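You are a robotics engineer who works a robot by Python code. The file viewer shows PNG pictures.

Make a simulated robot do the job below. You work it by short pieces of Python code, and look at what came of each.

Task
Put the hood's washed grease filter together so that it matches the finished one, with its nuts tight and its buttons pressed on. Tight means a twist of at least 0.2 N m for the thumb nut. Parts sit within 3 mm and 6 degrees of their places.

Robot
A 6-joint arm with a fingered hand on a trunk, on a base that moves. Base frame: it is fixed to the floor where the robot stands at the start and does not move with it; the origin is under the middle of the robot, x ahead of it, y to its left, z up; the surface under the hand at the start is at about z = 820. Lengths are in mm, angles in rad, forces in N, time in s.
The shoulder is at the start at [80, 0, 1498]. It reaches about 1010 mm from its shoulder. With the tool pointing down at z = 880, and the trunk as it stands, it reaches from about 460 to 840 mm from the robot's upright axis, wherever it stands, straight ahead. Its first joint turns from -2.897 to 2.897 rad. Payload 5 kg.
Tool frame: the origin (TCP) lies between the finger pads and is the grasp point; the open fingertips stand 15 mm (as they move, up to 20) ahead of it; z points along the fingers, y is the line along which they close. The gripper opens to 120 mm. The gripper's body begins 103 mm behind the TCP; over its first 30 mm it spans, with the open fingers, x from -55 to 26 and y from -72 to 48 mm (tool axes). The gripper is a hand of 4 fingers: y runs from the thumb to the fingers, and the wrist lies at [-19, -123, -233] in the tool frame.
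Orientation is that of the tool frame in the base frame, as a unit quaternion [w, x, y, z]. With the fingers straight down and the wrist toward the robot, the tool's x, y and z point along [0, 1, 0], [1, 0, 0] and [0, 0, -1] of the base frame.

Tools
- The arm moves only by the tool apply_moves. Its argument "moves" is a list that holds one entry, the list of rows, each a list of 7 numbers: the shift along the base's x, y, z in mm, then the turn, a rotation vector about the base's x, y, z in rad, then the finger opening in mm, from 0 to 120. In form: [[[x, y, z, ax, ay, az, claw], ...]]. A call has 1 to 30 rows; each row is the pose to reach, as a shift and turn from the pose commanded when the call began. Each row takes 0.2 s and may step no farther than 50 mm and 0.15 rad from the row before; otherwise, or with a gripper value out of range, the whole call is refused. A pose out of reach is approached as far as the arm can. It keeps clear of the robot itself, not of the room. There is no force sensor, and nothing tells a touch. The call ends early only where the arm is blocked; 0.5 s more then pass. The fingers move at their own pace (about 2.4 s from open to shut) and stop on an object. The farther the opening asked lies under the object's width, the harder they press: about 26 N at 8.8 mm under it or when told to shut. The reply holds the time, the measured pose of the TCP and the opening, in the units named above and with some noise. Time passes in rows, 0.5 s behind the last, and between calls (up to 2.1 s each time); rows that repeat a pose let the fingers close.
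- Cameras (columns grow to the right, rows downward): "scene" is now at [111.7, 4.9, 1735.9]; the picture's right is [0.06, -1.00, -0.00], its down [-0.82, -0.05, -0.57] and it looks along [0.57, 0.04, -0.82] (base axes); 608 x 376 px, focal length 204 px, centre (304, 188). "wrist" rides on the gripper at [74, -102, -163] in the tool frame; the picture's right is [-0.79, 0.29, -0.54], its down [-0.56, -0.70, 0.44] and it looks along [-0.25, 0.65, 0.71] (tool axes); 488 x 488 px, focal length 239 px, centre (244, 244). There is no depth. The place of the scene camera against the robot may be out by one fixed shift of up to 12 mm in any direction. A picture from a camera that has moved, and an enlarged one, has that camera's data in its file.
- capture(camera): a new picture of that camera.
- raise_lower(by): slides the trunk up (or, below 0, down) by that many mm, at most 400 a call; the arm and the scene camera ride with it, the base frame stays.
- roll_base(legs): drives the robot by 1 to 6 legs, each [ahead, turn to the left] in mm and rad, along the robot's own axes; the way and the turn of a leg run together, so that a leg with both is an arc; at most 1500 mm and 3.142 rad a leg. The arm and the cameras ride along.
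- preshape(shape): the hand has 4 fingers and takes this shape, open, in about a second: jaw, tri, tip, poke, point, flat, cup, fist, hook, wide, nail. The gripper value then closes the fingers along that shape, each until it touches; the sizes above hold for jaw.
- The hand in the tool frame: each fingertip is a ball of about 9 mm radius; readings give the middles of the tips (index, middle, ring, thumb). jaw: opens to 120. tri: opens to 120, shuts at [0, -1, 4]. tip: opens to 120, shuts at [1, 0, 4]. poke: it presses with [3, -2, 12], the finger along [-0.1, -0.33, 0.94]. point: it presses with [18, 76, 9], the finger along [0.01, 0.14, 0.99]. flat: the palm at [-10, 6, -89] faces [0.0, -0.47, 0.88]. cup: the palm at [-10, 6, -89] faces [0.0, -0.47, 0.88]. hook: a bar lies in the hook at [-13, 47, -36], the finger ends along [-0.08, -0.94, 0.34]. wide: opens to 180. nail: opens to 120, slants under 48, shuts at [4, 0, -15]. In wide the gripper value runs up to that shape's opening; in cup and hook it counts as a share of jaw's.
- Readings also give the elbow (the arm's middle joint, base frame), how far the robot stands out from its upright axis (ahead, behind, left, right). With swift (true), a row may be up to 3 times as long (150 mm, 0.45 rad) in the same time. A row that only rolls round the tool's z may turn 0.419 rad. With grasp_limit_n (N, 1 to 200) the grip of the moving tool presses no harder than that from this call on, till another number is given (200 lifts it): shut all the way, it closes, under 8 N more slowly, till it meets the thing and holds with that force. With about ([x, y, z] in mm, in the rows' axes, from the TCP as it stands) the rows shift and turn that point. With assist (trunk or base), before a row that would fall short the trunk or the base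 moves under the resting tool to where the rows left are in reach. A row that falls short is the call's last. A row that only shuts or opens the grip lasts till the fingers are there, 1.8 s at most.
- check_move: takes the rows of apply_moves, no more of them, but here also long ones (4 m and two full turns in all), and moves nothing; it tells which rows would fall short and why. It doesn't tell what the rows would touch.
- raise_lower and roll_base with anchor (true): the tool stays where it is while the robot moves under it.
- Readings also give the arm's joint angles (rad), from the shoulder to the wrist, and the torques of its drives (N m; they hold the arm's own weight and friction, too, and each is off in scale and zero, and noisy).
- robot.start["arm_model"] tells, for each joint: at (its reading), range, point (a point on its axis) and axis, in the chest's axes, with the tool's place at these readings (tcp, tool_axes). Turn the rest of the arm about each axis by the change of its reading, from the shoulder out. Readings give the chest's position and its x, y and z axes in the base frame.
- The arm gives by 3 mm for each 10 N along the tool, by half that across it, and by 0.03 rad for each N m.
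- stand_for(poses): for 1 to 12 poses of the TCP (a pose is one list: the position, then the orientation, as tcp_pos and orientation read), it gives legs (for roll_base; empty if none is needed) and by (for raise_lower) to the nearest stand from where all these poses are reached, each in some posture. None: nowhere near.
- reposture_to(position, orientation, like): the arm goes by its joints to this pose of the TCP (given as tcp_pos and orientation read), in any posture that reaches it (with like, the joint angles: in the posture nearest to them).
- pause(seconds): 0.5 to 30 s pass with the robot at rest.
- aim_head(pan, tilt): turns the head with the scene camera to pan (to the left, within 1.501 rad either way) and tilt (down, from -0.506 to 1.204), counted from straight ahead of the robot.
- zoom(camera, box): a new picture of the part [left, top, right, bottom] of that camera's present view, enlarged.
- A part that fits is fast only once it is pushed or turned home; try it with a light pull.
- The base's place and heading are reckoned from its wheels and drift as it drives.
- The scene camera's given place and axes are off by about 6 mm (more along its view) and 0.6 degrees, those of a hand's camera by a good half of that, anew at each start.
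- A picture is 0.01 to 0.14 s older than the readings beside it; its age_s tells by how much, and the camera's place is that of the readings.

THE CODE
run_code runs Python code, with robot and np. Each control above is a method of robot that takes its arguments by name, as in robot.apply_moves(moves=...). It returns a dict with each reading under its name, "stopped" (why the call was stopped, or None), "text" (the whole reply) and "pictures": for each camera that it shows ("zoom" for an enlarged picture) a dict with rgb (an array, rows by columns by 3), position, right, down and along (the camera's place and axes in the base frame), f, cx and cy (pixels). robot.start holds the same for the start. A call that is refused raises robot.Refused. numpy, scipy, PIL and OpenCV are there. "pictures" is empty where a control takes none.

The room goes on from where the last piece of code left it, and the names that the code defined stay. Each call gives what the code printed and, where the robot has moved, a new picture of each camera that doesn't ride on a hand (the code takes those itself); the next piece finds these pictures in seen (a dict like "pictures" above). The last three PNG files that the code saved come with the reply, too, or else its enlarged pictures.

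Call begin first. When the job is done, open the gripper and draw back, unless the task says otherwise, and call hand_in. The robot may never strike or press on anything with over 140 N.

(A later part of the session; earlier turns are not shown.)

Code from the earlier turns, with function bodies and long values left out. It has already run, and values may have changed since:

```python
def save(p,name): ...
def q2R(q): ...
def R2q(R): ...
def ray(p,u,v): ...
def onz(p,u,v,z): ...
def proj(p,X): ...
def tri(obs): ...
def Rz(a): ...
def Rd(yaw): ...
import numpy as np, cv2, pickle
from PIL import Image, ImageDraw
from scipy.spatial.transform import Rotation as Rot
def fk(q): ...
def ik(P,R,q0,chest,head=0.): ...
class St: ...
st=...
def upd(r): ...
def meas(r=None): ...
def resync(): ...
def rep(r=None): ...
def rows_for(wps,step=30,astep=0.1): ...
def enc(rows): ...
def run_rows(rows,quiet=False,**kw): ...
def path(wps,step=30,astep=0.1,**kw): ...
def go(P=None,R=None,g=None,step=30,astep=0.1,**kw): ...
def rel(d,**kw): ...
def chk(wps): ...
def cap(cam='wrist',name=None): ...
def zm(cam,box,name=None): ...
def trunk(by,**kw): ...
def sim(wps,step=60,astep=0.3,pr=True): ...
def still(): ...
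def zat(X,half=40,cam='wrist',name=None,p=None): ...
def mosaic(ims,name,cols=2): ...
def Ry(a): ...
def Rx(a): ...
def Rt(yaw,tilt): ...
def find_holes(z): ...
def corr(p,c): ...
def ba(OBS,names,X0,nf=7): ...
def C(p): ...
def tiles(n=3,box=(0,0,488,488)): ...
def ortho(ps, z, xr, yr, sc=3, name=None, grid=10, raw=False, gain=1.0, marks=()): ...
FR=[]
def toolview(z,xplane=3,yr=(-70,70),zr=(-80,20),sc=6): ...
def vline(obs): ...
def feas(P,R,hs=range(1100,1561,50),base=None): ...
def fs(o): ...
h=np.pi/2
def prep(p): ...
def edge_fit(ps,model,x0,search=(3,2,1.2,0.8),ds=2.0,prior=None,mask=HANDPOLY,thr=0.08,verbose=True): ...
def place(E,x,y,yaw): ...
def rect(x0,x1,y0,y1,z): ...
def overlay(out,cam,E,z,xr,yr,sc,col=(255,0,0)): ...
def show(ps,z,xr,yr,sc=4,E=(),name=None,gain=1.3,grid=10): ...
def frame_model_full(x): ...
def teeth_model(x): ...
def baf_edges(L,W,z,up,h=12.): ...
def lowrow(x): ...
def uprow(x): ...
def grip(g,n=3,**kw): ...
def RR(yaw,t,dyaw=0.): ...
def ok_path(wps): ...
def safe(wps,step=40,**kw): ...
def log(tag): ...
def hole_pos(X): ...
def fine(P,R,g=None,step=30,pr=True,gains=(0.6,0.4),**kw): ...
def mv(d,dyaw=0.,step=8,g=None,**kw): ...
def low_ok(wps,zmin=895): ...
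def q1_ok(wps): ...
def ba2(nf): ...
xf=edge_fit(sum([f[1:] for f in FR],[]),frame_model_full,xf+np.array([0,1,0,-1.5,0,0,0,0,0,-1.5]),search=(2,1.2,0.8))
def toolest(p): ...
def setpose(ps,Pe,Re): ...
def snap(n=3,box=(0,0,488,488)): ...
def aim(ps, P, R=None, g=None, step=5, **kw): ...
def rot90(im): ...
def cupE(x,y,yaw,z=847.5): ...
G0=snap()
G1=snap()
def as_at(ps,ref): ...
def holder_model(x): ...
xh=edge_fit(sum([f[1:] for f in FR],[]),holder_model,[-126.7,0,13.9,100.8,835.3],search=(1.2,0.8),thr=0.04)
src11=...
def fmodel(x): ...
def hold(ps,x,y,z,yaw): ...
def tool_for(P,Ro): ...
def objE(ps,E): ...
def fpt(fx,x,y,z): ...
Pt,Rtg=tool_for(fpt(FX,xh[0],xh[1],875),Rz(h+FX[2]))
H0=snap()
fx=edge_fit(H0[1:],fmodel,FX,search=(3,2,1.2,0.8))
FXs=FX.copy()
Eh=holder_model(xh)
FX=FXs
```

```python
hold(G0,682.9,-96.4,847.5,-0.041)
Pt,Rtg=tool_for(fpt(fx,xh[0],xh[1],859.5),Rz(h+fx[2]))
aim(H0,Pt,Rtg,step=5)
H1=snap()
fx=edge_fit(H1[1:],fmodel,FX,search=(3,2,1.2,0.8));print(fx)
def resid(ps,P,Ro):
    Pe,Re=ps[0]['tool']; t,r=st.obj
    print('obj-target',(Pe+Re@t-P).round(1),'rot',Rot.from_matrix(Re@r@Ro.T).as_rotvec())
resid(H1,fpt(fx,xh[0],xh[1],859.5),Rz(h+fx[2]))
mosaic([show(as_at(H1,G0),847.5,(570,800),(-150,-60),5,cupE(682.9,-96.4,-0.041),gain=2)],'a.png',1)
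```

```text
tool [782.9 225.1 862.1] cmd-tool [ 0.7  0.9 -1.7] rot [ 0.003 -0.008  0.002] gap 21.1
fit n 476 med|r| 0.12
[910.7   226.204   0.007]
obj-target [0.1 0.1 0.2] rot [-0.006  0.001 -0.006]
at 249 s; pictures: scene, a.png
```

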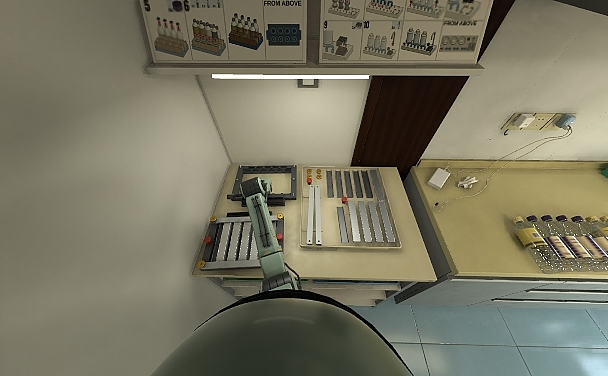

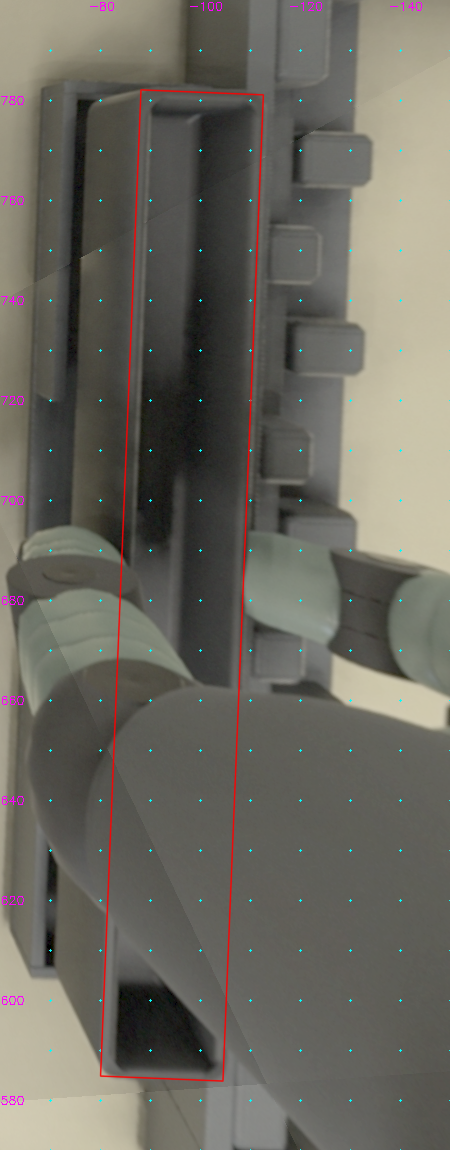

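```python
go(st.P+[0,0,-1],Rz(0.004)@st.R,quiet=True)
grip(31); go(st.P+[0,0,40],step=10,quiet=True)
H2=snap()
fx=edge_fit(H2[1:],fmodel,FX,search=(3,2,1.2,0.8));print(fx)
c=fpt(fx,xh[0],xh[1],0)
show(H2,846.5,(750,830),(100,350),5,cupE(c[0],c[1],h+fx[2],846.5),'a.png',gain=2);zat([783,225,846],28,'scene','b.png');
```

```text
gap 30.4 tips [0.8, 25.5, 4.8] [0.2, -26.0, 4.8] tcp [782.5, 225.0, 861.0]
tool [782.1 224.6 901.4] cmd-tool [ 1.5  1.3 -2.1] rot [ 0.003 -0.009 -0.003] gap 30.4
fit n 485 med|r| 0.1
[910.131 225.929   0.007]
at 253 s; pictures: scene, a.png, b.png
```

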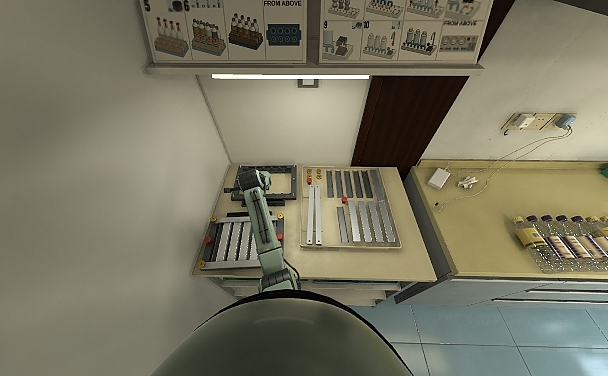

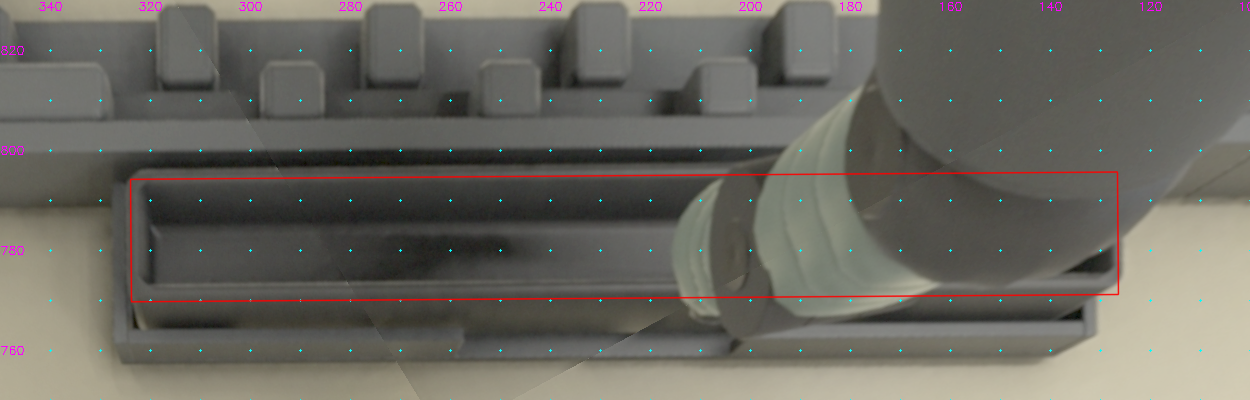

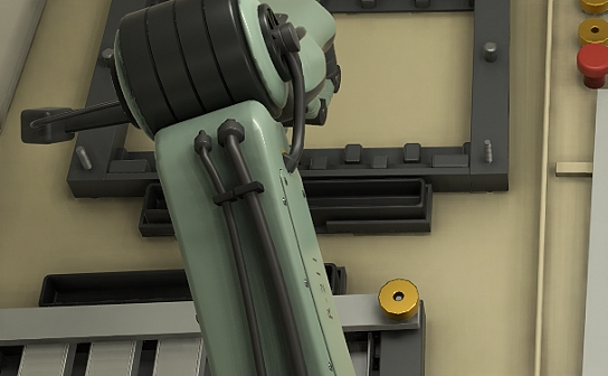

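```python
src12=r'''
BW,BH,LL,LU,ZB=29.4,12.8,178.,204.,840.2
def pose6(x): return np.array(x[:3]),Rz(x[3])@Ry(x[4])@Rx(x[5])
def baf_local(L,up,camloc,full=False):
    s=np.sign(camloc[1]); w=BW/2; l=L/2; E=[]
    E.append([(-l,-s*w,0),(l,-s*w,0)])           # far top edge
    E.append([(-l,s*w,-BH),(l,s*w,-BH)])         # near bottom edge
    if full or not up: E.append([(-l,s*w,0),(l,s*w,0)])
    for e in (-1,1):
        facing=e*camloc[0]>l
        if up:
            z=-BH if facing else -BH+1.3
            E.append([(e*l,-w+(1 if facing else 1.5),z),(e*l,w-1,z)])
            E.append([(e*l,-s*w,0),(e*l,-s*w,-BH)])
            E.append([(e*l,s*w,0),(e*l,s*w,-BH)])
        else:
            E.append([(e*l,-w,0),(e*l,w,0)])
            E.append([(e*l,s*w,0),(e*l,s*w,-BH)])
    return np.array(E,float)
def baf_world(ps,x,L,up,full=False):
    P,R=pose6(x); cl=R.T@(C(ps[0])['position']-P)
    return baf_local(L,up,cl,full)@R.T+P
def baf_fit(ps,x0,L,up,free=(0,1,3),search=(3,1.5,0.8),prior=None):
    x0=np.array(x0,float); free=list(free)
    P,R=pose6(x0); E=baf_local(L,up,R.T@(C(ps[0])['position']-P))
    def m(y):
        x=x0.copy();x[free]=y;P,R=pose6(x);return E@R.T+P
    pr=np.array([3,3,1,.05,.05,.03])[free] if prior is None else np.array(prior)
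    y=edge_fit(ps[1:],m,x0[free],search=search,ds=1.0,prior=pr,mask=HP2)
    x=x0.copy();x[free]=y; print('baffle',x[:3].round(2),x[3:].round(4).tolist()); return x
def baf_show(ps,x,L,up,name='a.png',sc=5,wy=32,gain=1.2):
    im=show(ps,x[2],(x[0]-L/2-12,x[0]+L/2+12),(x[1]-wy,x[1]+wy),sc,baf_world(ps,x,L,up,True),None,gain=gain,grid=0)
    im=rot90(im)
    if name: Image.fromarray(im).save(name)
    return im
HP2=np.array([[232,265],[245,232],[280,190],[315,168],[488,200],[488,440],[365,315],[295,362],[245,358],[217,340],[215,305],[262,292]],np.float32)
'''
open('lib.py','a').write(src12); exec(src12)
Rb=RR(h,0.35,0.0135)
safe([([760,100,940],Rt(0.5,0.2),None),([700,-100,930],Rt(1.2,0.35),None),([667,-140,880],Rb,35)])
K0=snap()
xb=baf_fit(K0,[667,-140.3,ZB,0.0135,0,0],LL,True); baf_show(K0,xb,LL,True);
im=K0[0]['rgb'].copy(); cv2.polylines(im,[HP2.astype(np.int32)],True,(255,0,0)); Image.fromarray(im).save('b.png')
```

```text
tool [ 666.5 -142.2  881.3] cmd-tool [ 0.5  2.2 -1.3] rot [ 0.006 -0.003 -0.   ] gap 32.4
fit n 260 med|r| 0.18
baffle [ 666.89 -143.21  840.2 ] [0.0132, 0.0, 0.0]
at 257 s; pictures: scene, a.png, b.png
```

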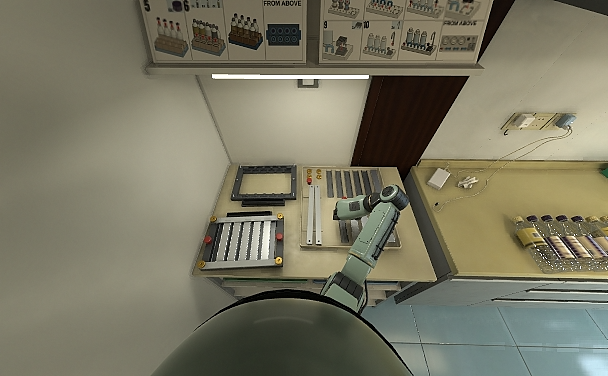

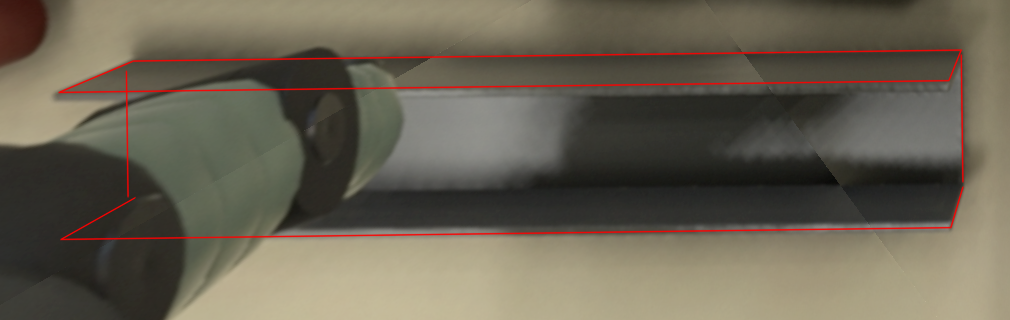

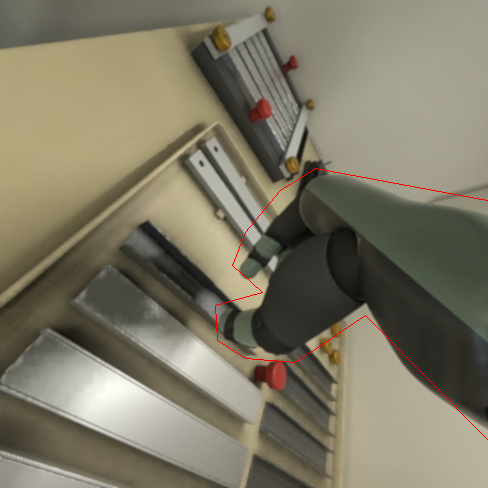

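```python
aim(K0,[666,-141.7,856],RR(h,0.35,0.0132),step=8)
K1=snap(); xb=baf_fit(K1,xb,LL,True)
aim(K1,[xb[0]-1,xb[1]+1.4,844.2],RR(h,0.35,xb[3]),step=3); rep()
z1=zm('wrist',[170,220,330,380])
grip(22,grasp_limit_n=6); rep()
z2=zm('wrist',[170,220,330,380])
G0=snap(); xg=baf_fit(G0,xb+[0,1,0,0,0,0],LL,True)
mosaic([z1,z2],'b.png'); baf_show(G0,xg,LL,True);
```

```text
tool [ 665.8 -140.9  857. ] cmd-tool [ 0.7  1.4 -2.3] rot [ 0.002 -0.006 -0.002] gap 32.4
fit n 228 med|r| 0.13
baffle [ 667.   -142.31  840.2 ] [0.0191, 0.0, 0.0]
t 260.3 tcp [ 664.7 -140.5  843.7] err [-2.02  -0.983  1.772] rot [-0.007 -0.002 -0.002] gap 32.4 q [0.625, 0.363, 0.0, 1.405, 0.738, -1.854, -2.149] elb [328.9, -66.2, 1041.3] stop None
gap 26.5 tips [0.9, 21.3, 4.7] [0.6, -23.8, 2.9] tcp [664.8, -140.5, 843.5]
t 261.9 tcp [ 664.8 -140.5  843.5] err [-1.92  -0.983  1.572] rot [-0.007 -0.002 -0.002] gap 26.5 q [0.625, 0.363, 0.0, 1.405, 0.738, -1.854, -2.149] elb [328.9, -66.2, 1041.3] stop None
tool [ 664.7 -140.7  843.8] cmd-tool [ 2.   1.2 -1.8] rot [0.006 0.001 0.002] gap 25.5
fit n 210 med|r| 0.14
baffle [ 665.23 -140.92  840.2 ] [0.0232, 0.0, 0.0]
at 262 s; pictures: scene, b.png, a.png
```

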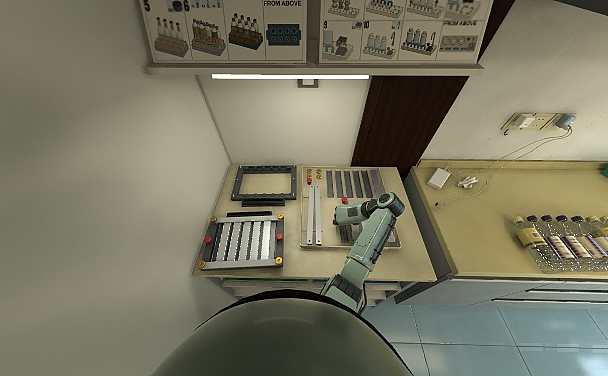

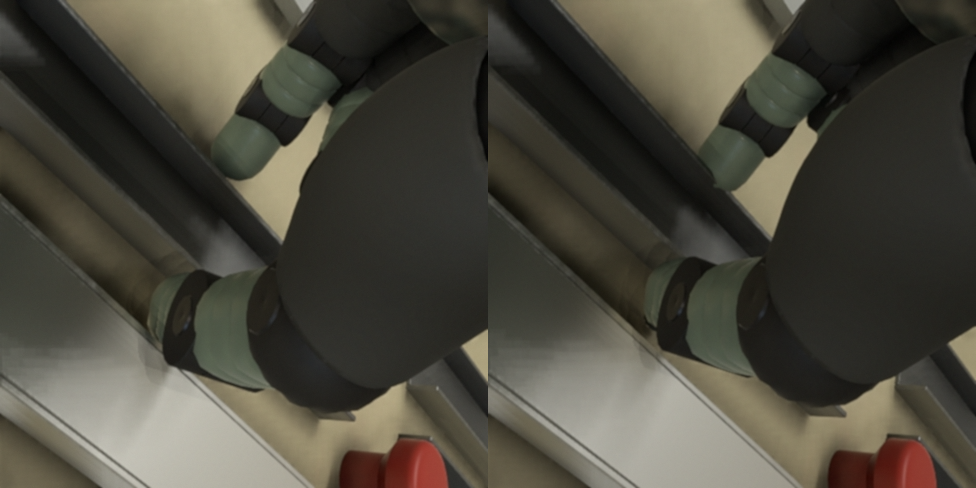

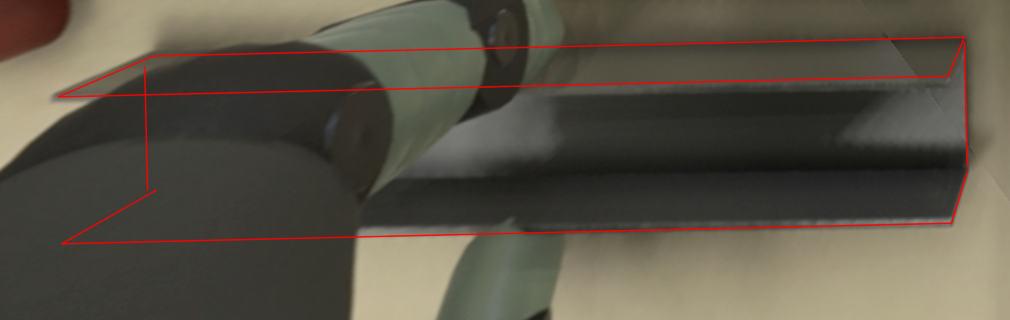

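```python
src13=r'''
PITCH=43.4
def hold6(ps,x):
    Pe,Re=ps[0]['tool']; P,R=pose6(x); st.obj=(Re.T@(P-Pe),Re.T@R)
def held6(ps):
    Pe,Re=ps[0]['tool']; t,r=st.obj; a=Rot.from_matrix(Re@r).as_euler('ZYX'); return np.r_[Pe+Re@t,a]
def held_fit(ps,L,up,free=(1,3,4)):
    x0=held6(ps); x=baf_fit(ps,x0,L,up,free=free,search=(3,1.5,0.8)); print(' change',(x-x0)[:3].round(2),(x-x0)[3:].round(4).tolist()); return x
def trunk_to(z):
    by=z-st.last['chest position'][2]
    if abs(by)>5:
        r=upd(robot.raise_lower(by=float(by),anchor=True)); resync(); print('chest',r['chest position'],r['stopped'])
'''
open('lib.py','a').write(src13); exec(src13)
hold6(G0,xg)
go(st.P+[0,0,25],step=5,quiet=True)
G1=snap(); x1=held_fit(G1,LL,True); i1=baf_show(G1,x1,LL,True,None)
safe([(st.P+[0,0,45],None,None),([850,60,925],None,None)],step=25)
trunk_to(1270)
Pt,Rtg=tool_for(fpt(FX,0,2.5*PITCH,875),Rz(FX[2]))
safe([(Pt+[0,0,45],Rtg,None),(Pt,Rtg,None)],step=20)
H0=snap(); fx=edge_fit(H0[1:],fmodel,FX,search=(3,2,1.2,0.8),mask=HP2);print(fx)
x2=held_fit(H0,LL,True); i2=baf_show(H0,x2,LL,True,None)
mosaic([i1,i2],'a.png',1); save(H0[0],'b.png')
```

```text
tool [ 665.9 -141.2  868.4] cmd-tool [ 0.8  1.7 -1.5] rot [0.007 0.002 0.003] gap 25.5
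fit n 187 med|r| 0.12
baffle [ 666.37 -141.4   864.88] [-0.0044, -0.0461, -0.0004]
 change [0.   0.02 0.  ] [-0.0269, -0.0455, 0.0]
chest [101.8, 40.3, 1271.6] None
tool [907.8 335.8 878.1] cmd-tool [ 1.5 -0.7  0.5] rot [-0.006 -0.005 -0.006] gap 25.5
fit n 292 med|r| 0.08
[911.69  225.151   0.006]
fit n 196 med|r| 0.15
baffle [908.27 335.51 874.52] [-0.0255, -0.0572, 0.0064]
 change [ 0.   -0.08  0.  ] [-0.0387, -0.0618, 0.0]
at 275 s; pictures: scene, a.png, b.png
```

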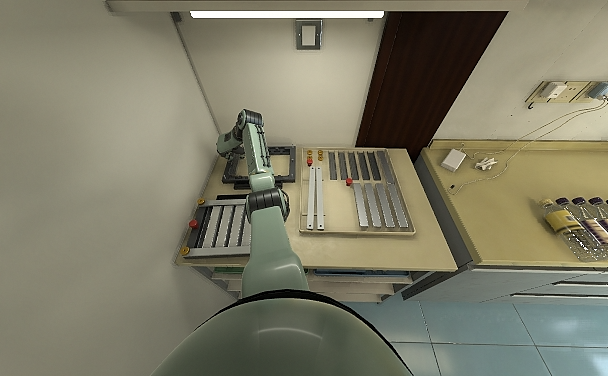

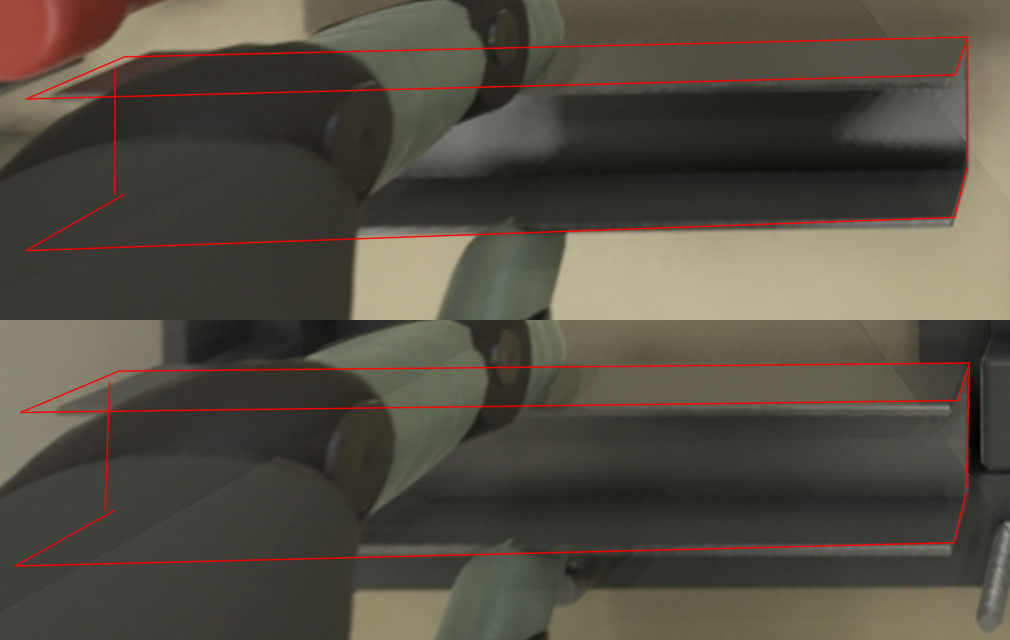

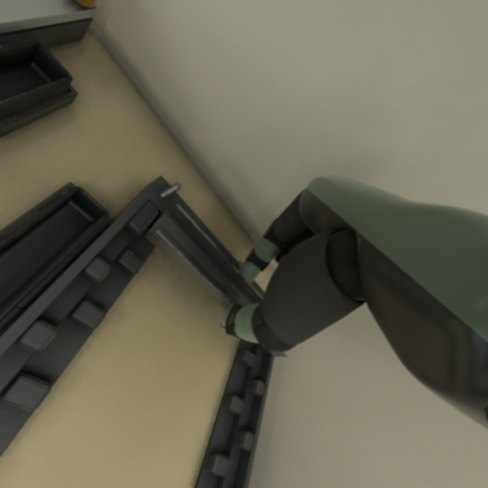

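```python
src14=r'''
TW=1.3
def baf_local(L,up,camloc,full=False):
    s=np.sign(camloc[1]); w=BW/2; l=L/2; E=[]
    E.append([(-l,-s*(w-(TW if up else 0)),0),(l,-s*(w-(TW if up else 0)),0)])
    E.append([(-l,s*w,-BH),(l,s*w,-BH)])
    if full or not up: E.append([(-l,s*w,0),(l,s*w,0)])
    for e in (-1,1):
        facing=e*camloc[0]>l
        if up:
            z=-BH if facing else -BH+TW
            E.append([(e*l,-w+(1 if facing else 1.5),z),(e*l,w-1,z)])
            E.append([(e*l,-s*w,0),(e*l,-s*w,-BH)])
            if full or not facing: E.append([(e*l,s*w,0),(e*l,s*w,-BH)])
        else:
            E.append([(e*l,-w,0),(e*l,w,0)])
            E.append([(e*l,s*w,0),(e*l,s*w,-BH)])
    return np.array(E,float)
def held_fit(ps,L,up,free=(1,3)):
    x0=held6(ps); x=baf_fit(ps,x0,L,up,free=free,search=(3,1.5,0.8)); print(' change',(x-x0)[:3].round(2),(x-x0)[3:].round(4).tolist()); return x
'''
open('lib.py','a').write(src14); exec(src14)
xg=baf_fit(G0,xg,LL,True); hold6(G0,xg)
ims=[baf_show(G0,xg,LL,True,None,sc=7,wy=26,gain=1.5)]
for A in (G1,H0):
    x=held_fit(A,LL,True); ims.append(baf_show(A,x,LL,True,None,sc=7,wy=26,gain=1.5))
mosaic([i[:360,:1410] for i in ims],'a.png',1)
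```

```text
fit n 213 med|r| 0.04
baffle [ 665.24 -141.37  840.2 ] [0.0163, 0.0, 0.0]
fit n 143 med|r| 0.05
baffle [ 666.38 -141.79  864.88] [0.0156, -0.0006, -0.0004]
 change [0.   0.09 0.  ] [-0.0, 0.0, 0.0]
fit n 192 med|r| 0.01
baffle [908.27 335.02 874.51] [0.0047, 0.0047, 0.0064]
 change [ 0.   -0.12  0.  ] [-0.0015, 0.0, 0.0]
at 275 s; pictures: a.png
```

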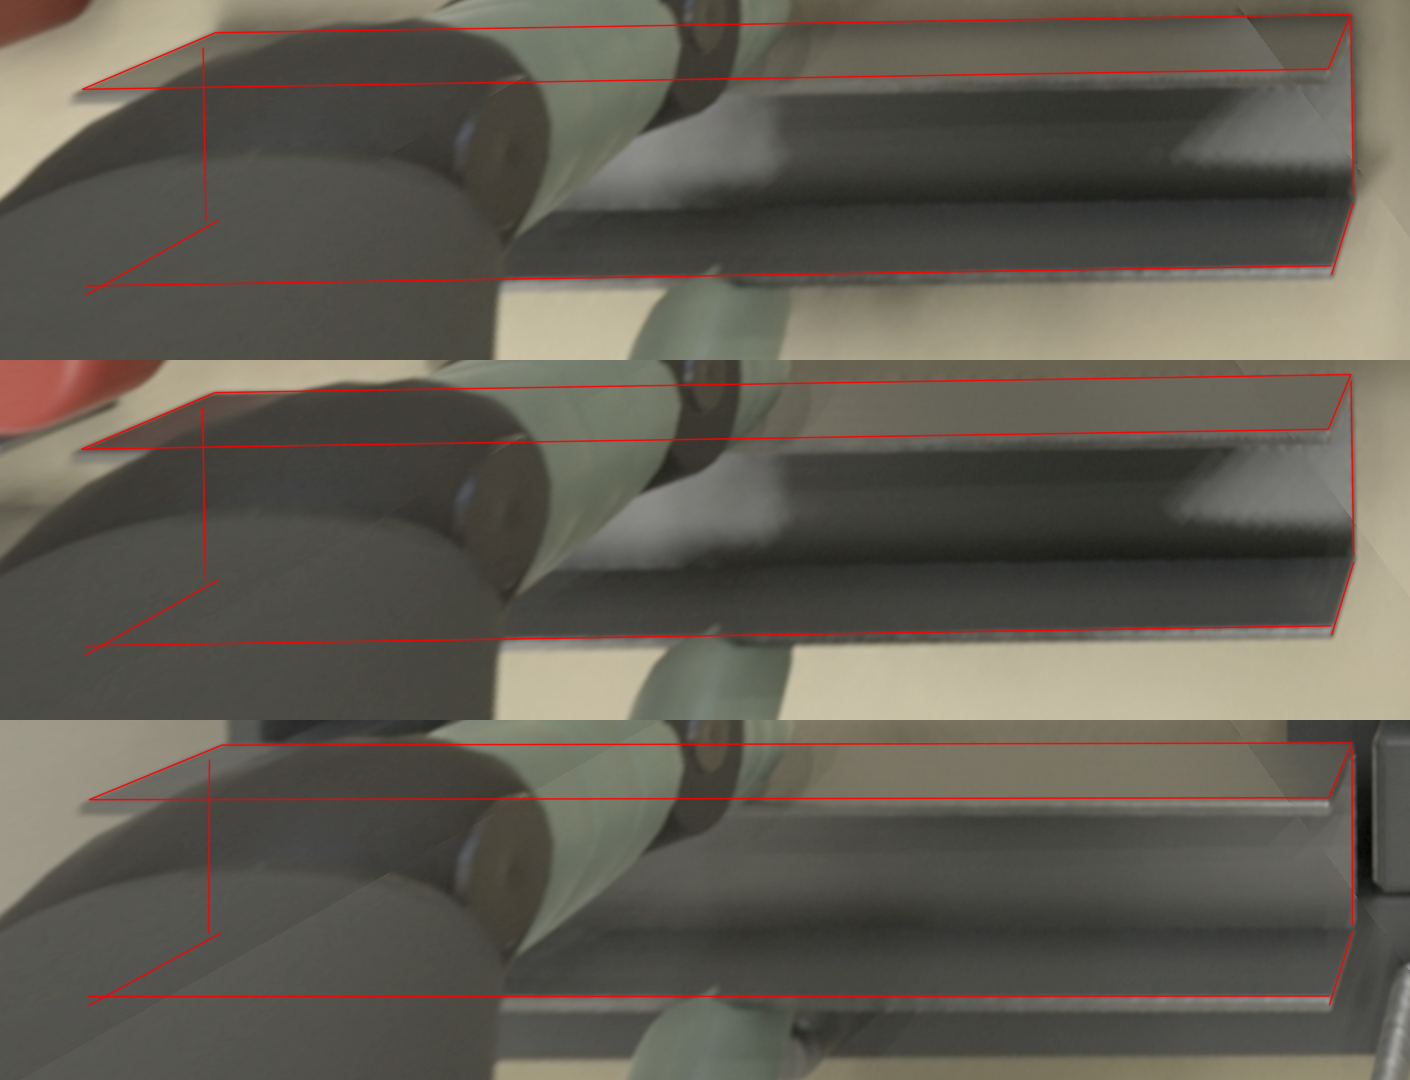

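```python
src15=r'''
def seatE(fx,yc,up):
    E=[]
    for sg in (-1,1):
        for s_ in (-1,1):
            if up: E.append([(sg*74.5,yc+s_*16.2,835.3),(sg*90,yc+s_*16.2,835.3)])
            else: E.append([(sg*92,yc+s_*16.2,845.6),(sg*103,yc+s_*16.2,845.6)])
    return place(E,*fx)
def align(ps,fx,yc,ztop,L,up,dx=0,dy=0,step=4,Rextra=np.eye(3)):
    x=held_fit(ps,L,up); hold6(ps,x)
    P=fpt(fx,dx,yc+dy,ztop); Ro=Rz(fx[2])@Rextra
    t,r=st.obj
    if (ps[0]['tool'][1]@r)[0,0]<0: Ro=Ro@Rz(np.pi)
    resid(ps,P,Ro)
    return tool_for(P,Ro)
def fsnap():
    ps=snap(); fx=edge_fit(ps[1:],fmodel,FX,search=(3,2,1.2,0.8),mask=HP2); print('frame',fx); return ps,fx
'''
open('lib.py','a').write(src15); exec(src15)
Pt,Rtg=align(H0,fx,2.5*PITCH,860,LL,True); aim(H0,Pt,Rtg,step=4)
H1,fx=fsnap(); Pt,Rtg=align(H1,fx,2.5*PITCH,859.5,LL,True)
show(H1,835.3,(795,1025),(270,400),5,np.concatenate([fmodel(fx),seatE(fx,2.5*PITCH,True),seatE(fx,1.5*PITCH,True)]),'a.png',gain=1.8);
```

```text
fit n 192 med|r| 0.01
baffle [908.27 335.02 874.51] [0.0047, 0.0047, 0.0064]
 change [ 0.   -0.12  0.  ] [-0.0015, 0.0, 0.0]
obj-target [-2.8  1.4 14.5] rot [ 0.006  0.005 -0.001]
tool [910.2 334.7 863.8] cmd-tool [ 1.9 -0.9  0.2] rot [-0.004 -0.    -0.004] gap 25.5
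fit n 316 med|r| 0.11
frame [910.851 226.248   0.006]
fit n 207 med|r| 0.01
baffle [910.75 333.86 860.29] [0.0041, -0.0046, -0.002]
 change [ 0.   -0.04  0.  ] [-0.0003, 0.0, 0.0]
obj-target [ 0.5 -0.9  0.8] rot [-0.002 -0.005 -0.002]
at 276 s; pictures: scene, a.png
```

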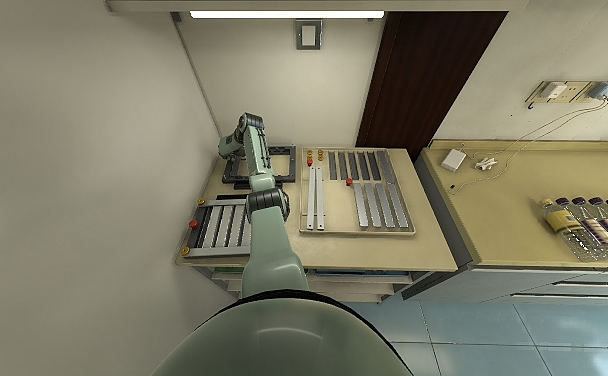

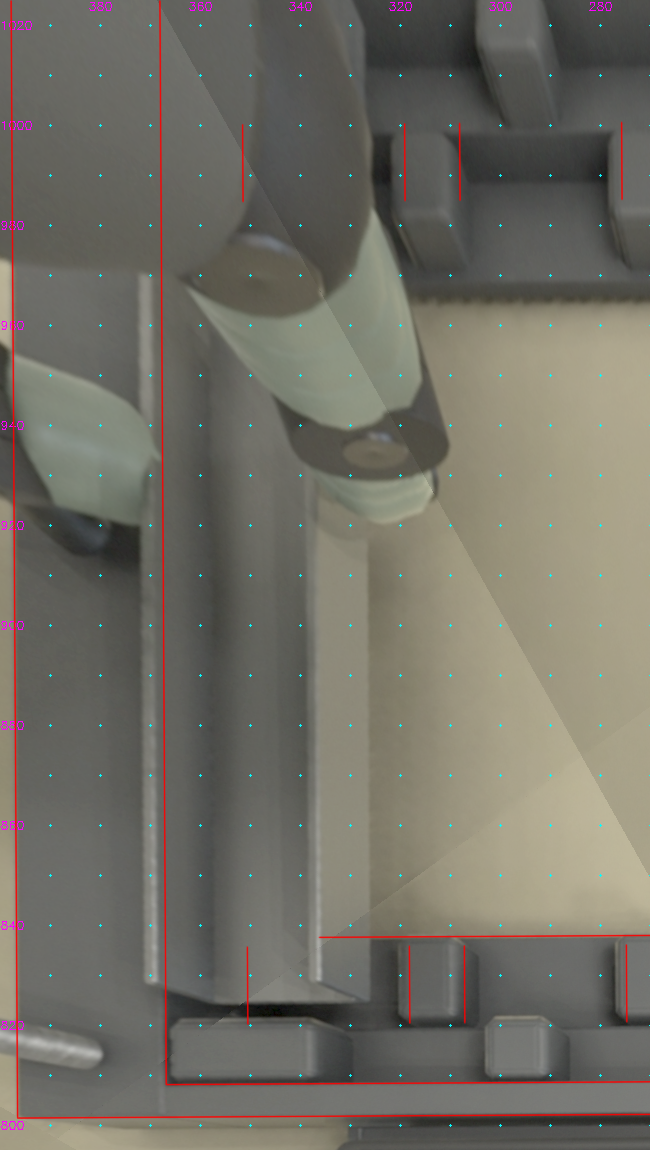

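```python
def teeth_show(ps,z,xr,fx,sc=5):
    im=show(ps,z,xr,(85,370),sc,(),None,gain=2.2,grid=0)
    return im
ims=[]
for ps in (FR[1],H2,H1):
    fx_=edge_fit(ps[1:],fmodel,FX,search=(3,2,1.2,0.8),mask=HP2,verbose=False)
    for z,ks,xr in ((845.8,np.arange(-1.5,2),(800,822)),(835.5,np.arange(-2,3),(818,840))):
        E=place([[(-104 if z>840 else -90,k*44+s_*5.5,z),(-92 if z>840 else -74,k*44+s_*5.5,z)] for k in ks for s_ in(-1,1)],*fx_)
        ims.append(show(ps,z,xr,(85,370),5,E,None,gain=2.2,grid=0))
mosaic(ims,'a.png',1)
```

```text
at 276 s; pictures: a.png
```

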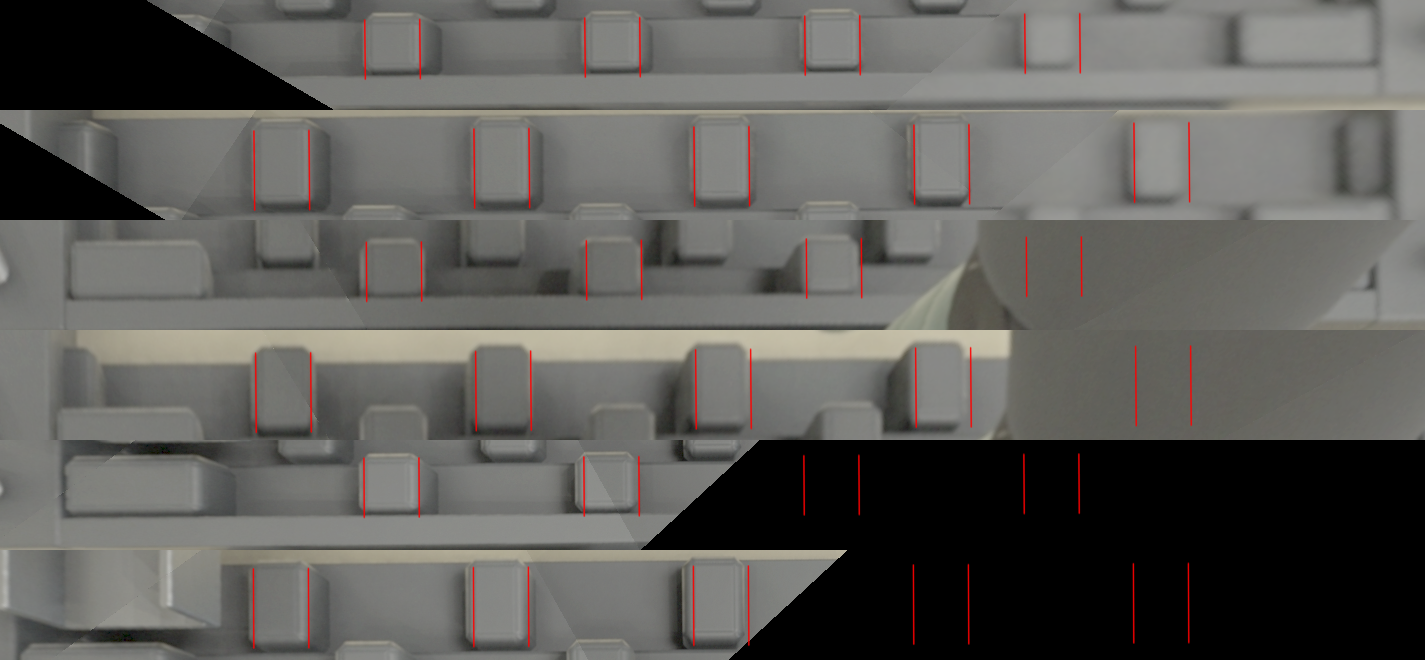

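```python
src16=r'''
ZT=846.3
def fr_local(g,cl):
    ox,oy,ix,iy,lx,zl,zb=g
    E=rect(-ox,ox,-oy,oy,ZT)+rect(-ix,ix,-iy,iy,ZT)
    for s_ in (-1,1):
        if s_*(s_*lx-cl[0])>0: E.append([(s_*lx,-iy+12,zb),(s_*lx,iy-12,zb)])
        else: E.append([(s_*lx,-iy+12,zl),(s_*lx,iy-12,zl)])
        if s_*(s_*iy-cl[1])>0: E.append([(-lx+8,s_*iy,zb),(lx-8,s_*iy,zb)])
        else: E.append([(-lx+8,s_*iy,ZT),(lx-8,s_*iy,ZT)])
    return np.array(E,float)
def fr_world(x,E):
    R=Rz(x[3])@Ry(x[4])@Rx(x[5]); return (np.array(E,float)-[0,0,ZT])@R.T+[x[0],x[1],ZT+x[2]]
def fr_fit(ps,x0=None,sel=None,search=(3,1.8,1.0,0.7),verbose=True):
    x0=np.array([FX[0],FX[1],0,FX[2],0,0]) if x0 is None else x0
    cl=C(ps[0])['position']-[x0[0],x0[1],0]; E=fr_local(FG,cl)
    if sel is not None: E=E[sel]
    piv=C(ps[0])['position']
    x=edge_fit(ps[1:],lambda x:fr_world(x,E),x0,search=search,mask=HP2,prior=np.array([1.5,1.5,0.5,.01,.0006,.0006]),verbose=verbose)
    return x
def remap(ps,x):
    # re-pose the snapshot so that the frame stands at FX
    R=Rz(x[3])@Ry(x[4])@Rx(x[5]); t=np.array([x[0],x[1],ZT+x[2]]); M=Rz(FX[2])@R.T; t2=np.array([FX[0],FX[1],ZT])
    out=[]
    for p in ps:
        prep(p); q=dict(p); q['position']=M@(p['position']-t)+t2
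        for k in ('right','down','along'): q[k]=M@p[k]
        if 'tool' in p: q['tool']=(M@(p['tool'][0]-t)+t2,M@p['tool'][1])
        out.append(q)
    return out
'''
open('lib.py','a').write(src16); exec(src16)
FG=np.array([109.75,159.28,103.7,131.6,69.45,825.9,823.2])
VIEWS=[FR[0],FR[1],FR[2],FR[3],H2,H0,H1]
for it in range(2):
    RM=[]
    for ps in VIEWS:
        x=fr_fit(ps,verbose=False); RM.append(remap(ps,x))
        if it==1: print(x.round(3))
    gs=[]
    for ps in RM:
        cl=C(ps[0])['position']-[FX[0],FX[1],0]
        g=edge_fit(ps[1:],lambda g:fr_world([FX[0],FX[1],0,FX[2],0,0],fr_local(g,cl)),FG,search=(1.2,0.7),mask=HP2,prior=np.ones(7)*0.15,verbose=False); gs.append(g)
    FG=np.mean(gs,0); print('FG',FG,np.std(gs,0))
ims=[]
for ps in (RM[1],RM[2],RM[4],RM[6]):
    for z,ks,xr in ((845.8,np.arange(-1.5,2),(800,822)),(835.5,np.arange(-2,3),(818,840))):
        E=place([[(-104 if z>840 else -90,k*43.7+s_*5.5,z),(-92 if z>840 else -74,k*43.7+s_*5.5,z)] for k in ks for s_ in(-1,1)],*FX)
        ims.append(show(ps,z,xr,(85,370),5,E,None,gain=2.2,grid=0))
mosaic(ims,'a.png',1)
```

```text
FG [109.679 159.263 103.693 131.742  69.508 825.913 823.309] [0.086 0.092 0.053 0.303 0.086 0.068 0.323]
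[910.575 226.649  -0.118   0.009   0.001   0.001]
[910.976 226.738  -0.44    0.009   0.     -0.   ]
[910.384 225.9    -0.071   0.007  -0.     -0.001]
[910.834 226.526   0.346   0.006   0.001  -0.   ]
[911.206 226.634  -1.764   0.008   0.001   0.   ]
[912.117 226.701  -1.696   0.008   0.001   0.   ]
[911.326 228.214  -1.547   0.008  -0.001  -0.   ]
FG [109.649 159.285 103.677 131.821  69.516 825.923 823.346] [0.087 0.117 0.051 0.274 0.073 0.066 0.315]
at 276 s; pictures: a.png
```

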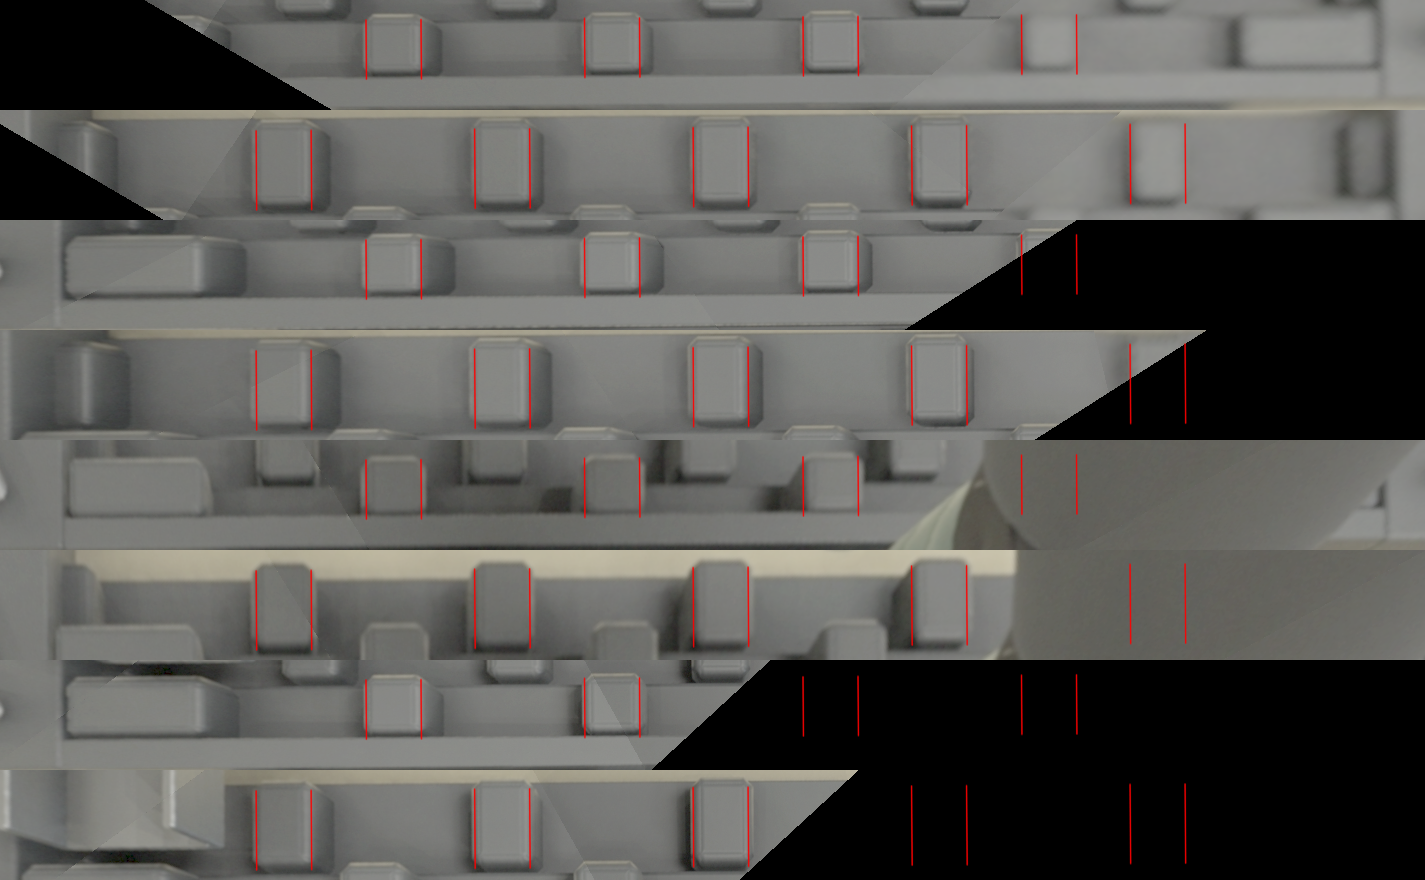

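```python
src17=r'''
PITCH=43.75
def finger_pts(gap):
    pts=[]
    sph=Rot.random(300,random_state=0).apply([0,0,1.])
    for s_,r,cz,cx in ((1,8.6,4.9,1.0),(-1,10.3,3.0,0.2)):
        c=np.array([cx,s_*(gap/2+r),cz]); ax=np.array([0,s_*np.sin(0.47),-np.cos(0.47)])
        for k in range(0,19,3): pts.append(c+ax*k+sph*r*(1+k*0.004))
        for u in np.linspace(0,1,6):
            for x in (-5,0,5): pts.append([[cx+x,c[1]+s_*(3+(r-2.1)*u),15.3-6.3*u]])
    return np.concatenate(pts)
def clearance(P,R,gap,lows=(),ups=(),bars=False):
    X=(finger_pts(gap)@R.T+P-[FX[0],FX[1],0])@Rz(FX[2]); x,y,z=X.T
    hgt=np.full(len(X),823.3)
    for k in lows: hgt[(np.abs(np.abs(y-k*PITCH)-13.9)<1.4)]=839.0
    for k in ups: hgt[np.abs(y-k*PITCH)<15.3]=846.3
    hgt[(np.abs(y)>131.3)&(np.abs(y)<160)]=ZT
    hgt[np.hypot(x,np.abs(y)-145.5)<5.5]=858.7
    return (z-hgt).min()
def fsnap():
    ps=snap(); x=fr_fit(ps); print('frame',x.round(3)); return remap(ps,x)
def target(k,roll,L,up,lows=(),ups=(),margin=0.7,dy=0.,dx=0.,gap=32.):
    Ro=Rz(FX[2])@Rx(roll); t,r=st.obj
    if (st.R@r)[0,0]<0: Ro=Ro@Rz(np.pi)
    zs=825.9 if not up is False else 833.4
    B=fpt(FX,dx,k*PITCH+dy,zs+abs(np.sin(roll))*BW/2+0.5)
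    P=B+Ro@[0,0,BH]; Pt,Rt_=tool_for(P,Ro)
    c=min(clearance(Pt,Rt_,g,lows,ups) for g in (26,gap))
    if c<margin: P=P+[0,0,margin-c]; B=B+[0,0,margin-c]
    print('bottom centre above seat',round(B[2]-zs,1))
    return P,Ro
'''
open('lib.py','a').write(src17); exec(src17)
H1r=RM[6]
x=held_fit(H1r,LL,True); x[1]+=0.3; hold6(H1r,x)
for roll in (0,0.15,0.25,0.35): target(2.5,roll,LL,True,dy=0.5*roll/0.25)
P,Ro=target(2.5,0.25,LL,True,dy=0.5); Pt,Rtg=tool_for(P,Ro); print(Pt,H1r[0]['tool'][0])
go(st.P+[0,0,6],quiet=True)
aim(H1r,Pt+[0,0,8],Rtg,astep=0.05); aim(H1r,Pt+[0,0,2],Rtg,step=3)
H2=fsnap(); x=held_fit(H2,LL,True); resid(H2,P,Ro)
baf_show(H2,held6(H2),LL,True,sc=6,wy=40,gain=1.8);
```

```text
fit n 206 med|r| 0.01
baffle [910.15 332.05 861.87] [0.0029, -0.0039, -0.0017]
 change [ 0.   -0.01  0.  ] [-0.0001, 0.0, 0.0]
bottom centre above seat 30.2
bottom centre above seat 25.4
bottom centre above seat 20.9
bottom centre above seat 12.7
bottom centre above seat 20.9
[909.339 332.788 862.777] [909.654 332.92  865.43 ]
tool [910.3 333.5 863.1] cmd-tool [1.5 0.2 0.3] rot [-0.002 -0.003  0.002] gap 25.5
fit n 475 med|r| 0.06
frame [911.677 226.024  -0.997   0.009   0.001   0.   ]
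fit n 217 med|r| 0.01
baffle [909.8  333.72 860.51] [0.0007, 0.0028, 0.2472]
 change [ 0.   -0.46  0.  ] [0.0002, 0.0, 0.0]
obj-target [-0.   1.1  1.3] rot [-0.003  0.003 -0.007]
at 280 s; pictures: scene, a.png
```

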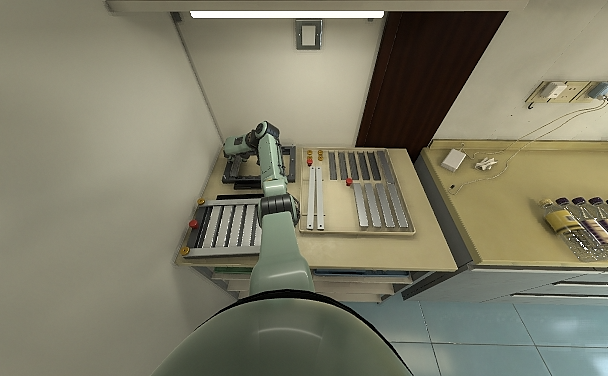

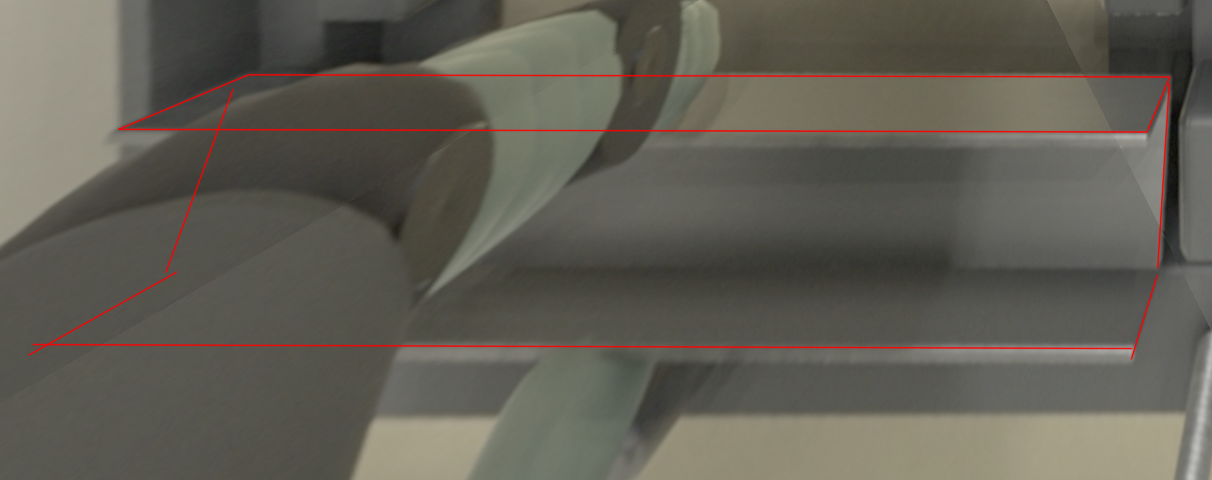

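```python
hold6(H2,(x+held6(H2))/2)
P,Ro=target(2.5,0.37,LL,True,dy=0.0); Pt,Rtg=tool_for(P,Ro); print(Pt,H2[0]['tool'][0])
aim(H2,Pt+[0,0,9],Rtg,astep=0.04)
H3=fsnap(); x=held_fit(H3,LL,True); resid(H3,P,Ro)
aim(H3,Pt+[0,0,0.5],Rtg,step=2)
H4=fsnap(); x=held_fit(H4,LL,True); resid(H4,P,Ro)
show(H4,835.3,(800,900),(290,390),8,np.concatenate([seatE(FX,2.5*PITCH,True),baf_world(H4,held6(H4),LL,True,True)]),'a.png',gain=1.8,grid=0);
```

```text
bottom centre above seat 12.2
[909.355 330.624 853.545] [909.33  333.854 864.109]
tool [910.8 330.6 861.5] cmd-tool [ 1.  -0.2  0.3] rot [-0.001 -0.005  0.001] gap 25.5
fit n 456 med|r| 0.04
frame [911.84  226.288  -0.584   0.009  -0.     -0.   ]
fit n 216 med|r| 0.0
baffle [910.25 330.96 858.57] [0.0079, 0.0015, 0.3695]
 change [ 0.   -0.33  0.  ] [0.0002, 0.0, 0.0]
obj-target [0.4 0.1 8.6] rot [-0.001  0.001  0.   ]
tool [910.  330.9 852.5] cmd-tool [ 1.3 -0.6  1.2] rot [ 0.001 -0.008  0.001] gap 25.5
fit n 423 med|r| 0.09
frame [911.229 230.414  -2.134   0.009   0.001  -0.   ]
fit n 216 med|r| 0.01
baffle [910.03 327.06 851.13] [0.0071, 0.0027, 0.3684]
 change [ 0.   -0.36  0.  ] [-0.0005, 0.0, 0.0]
obj-target [ 0.2 -3.7  1.1] rot [-0.002  0.003  0.   ]
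at 283 s; pictures: scene, a.png
```

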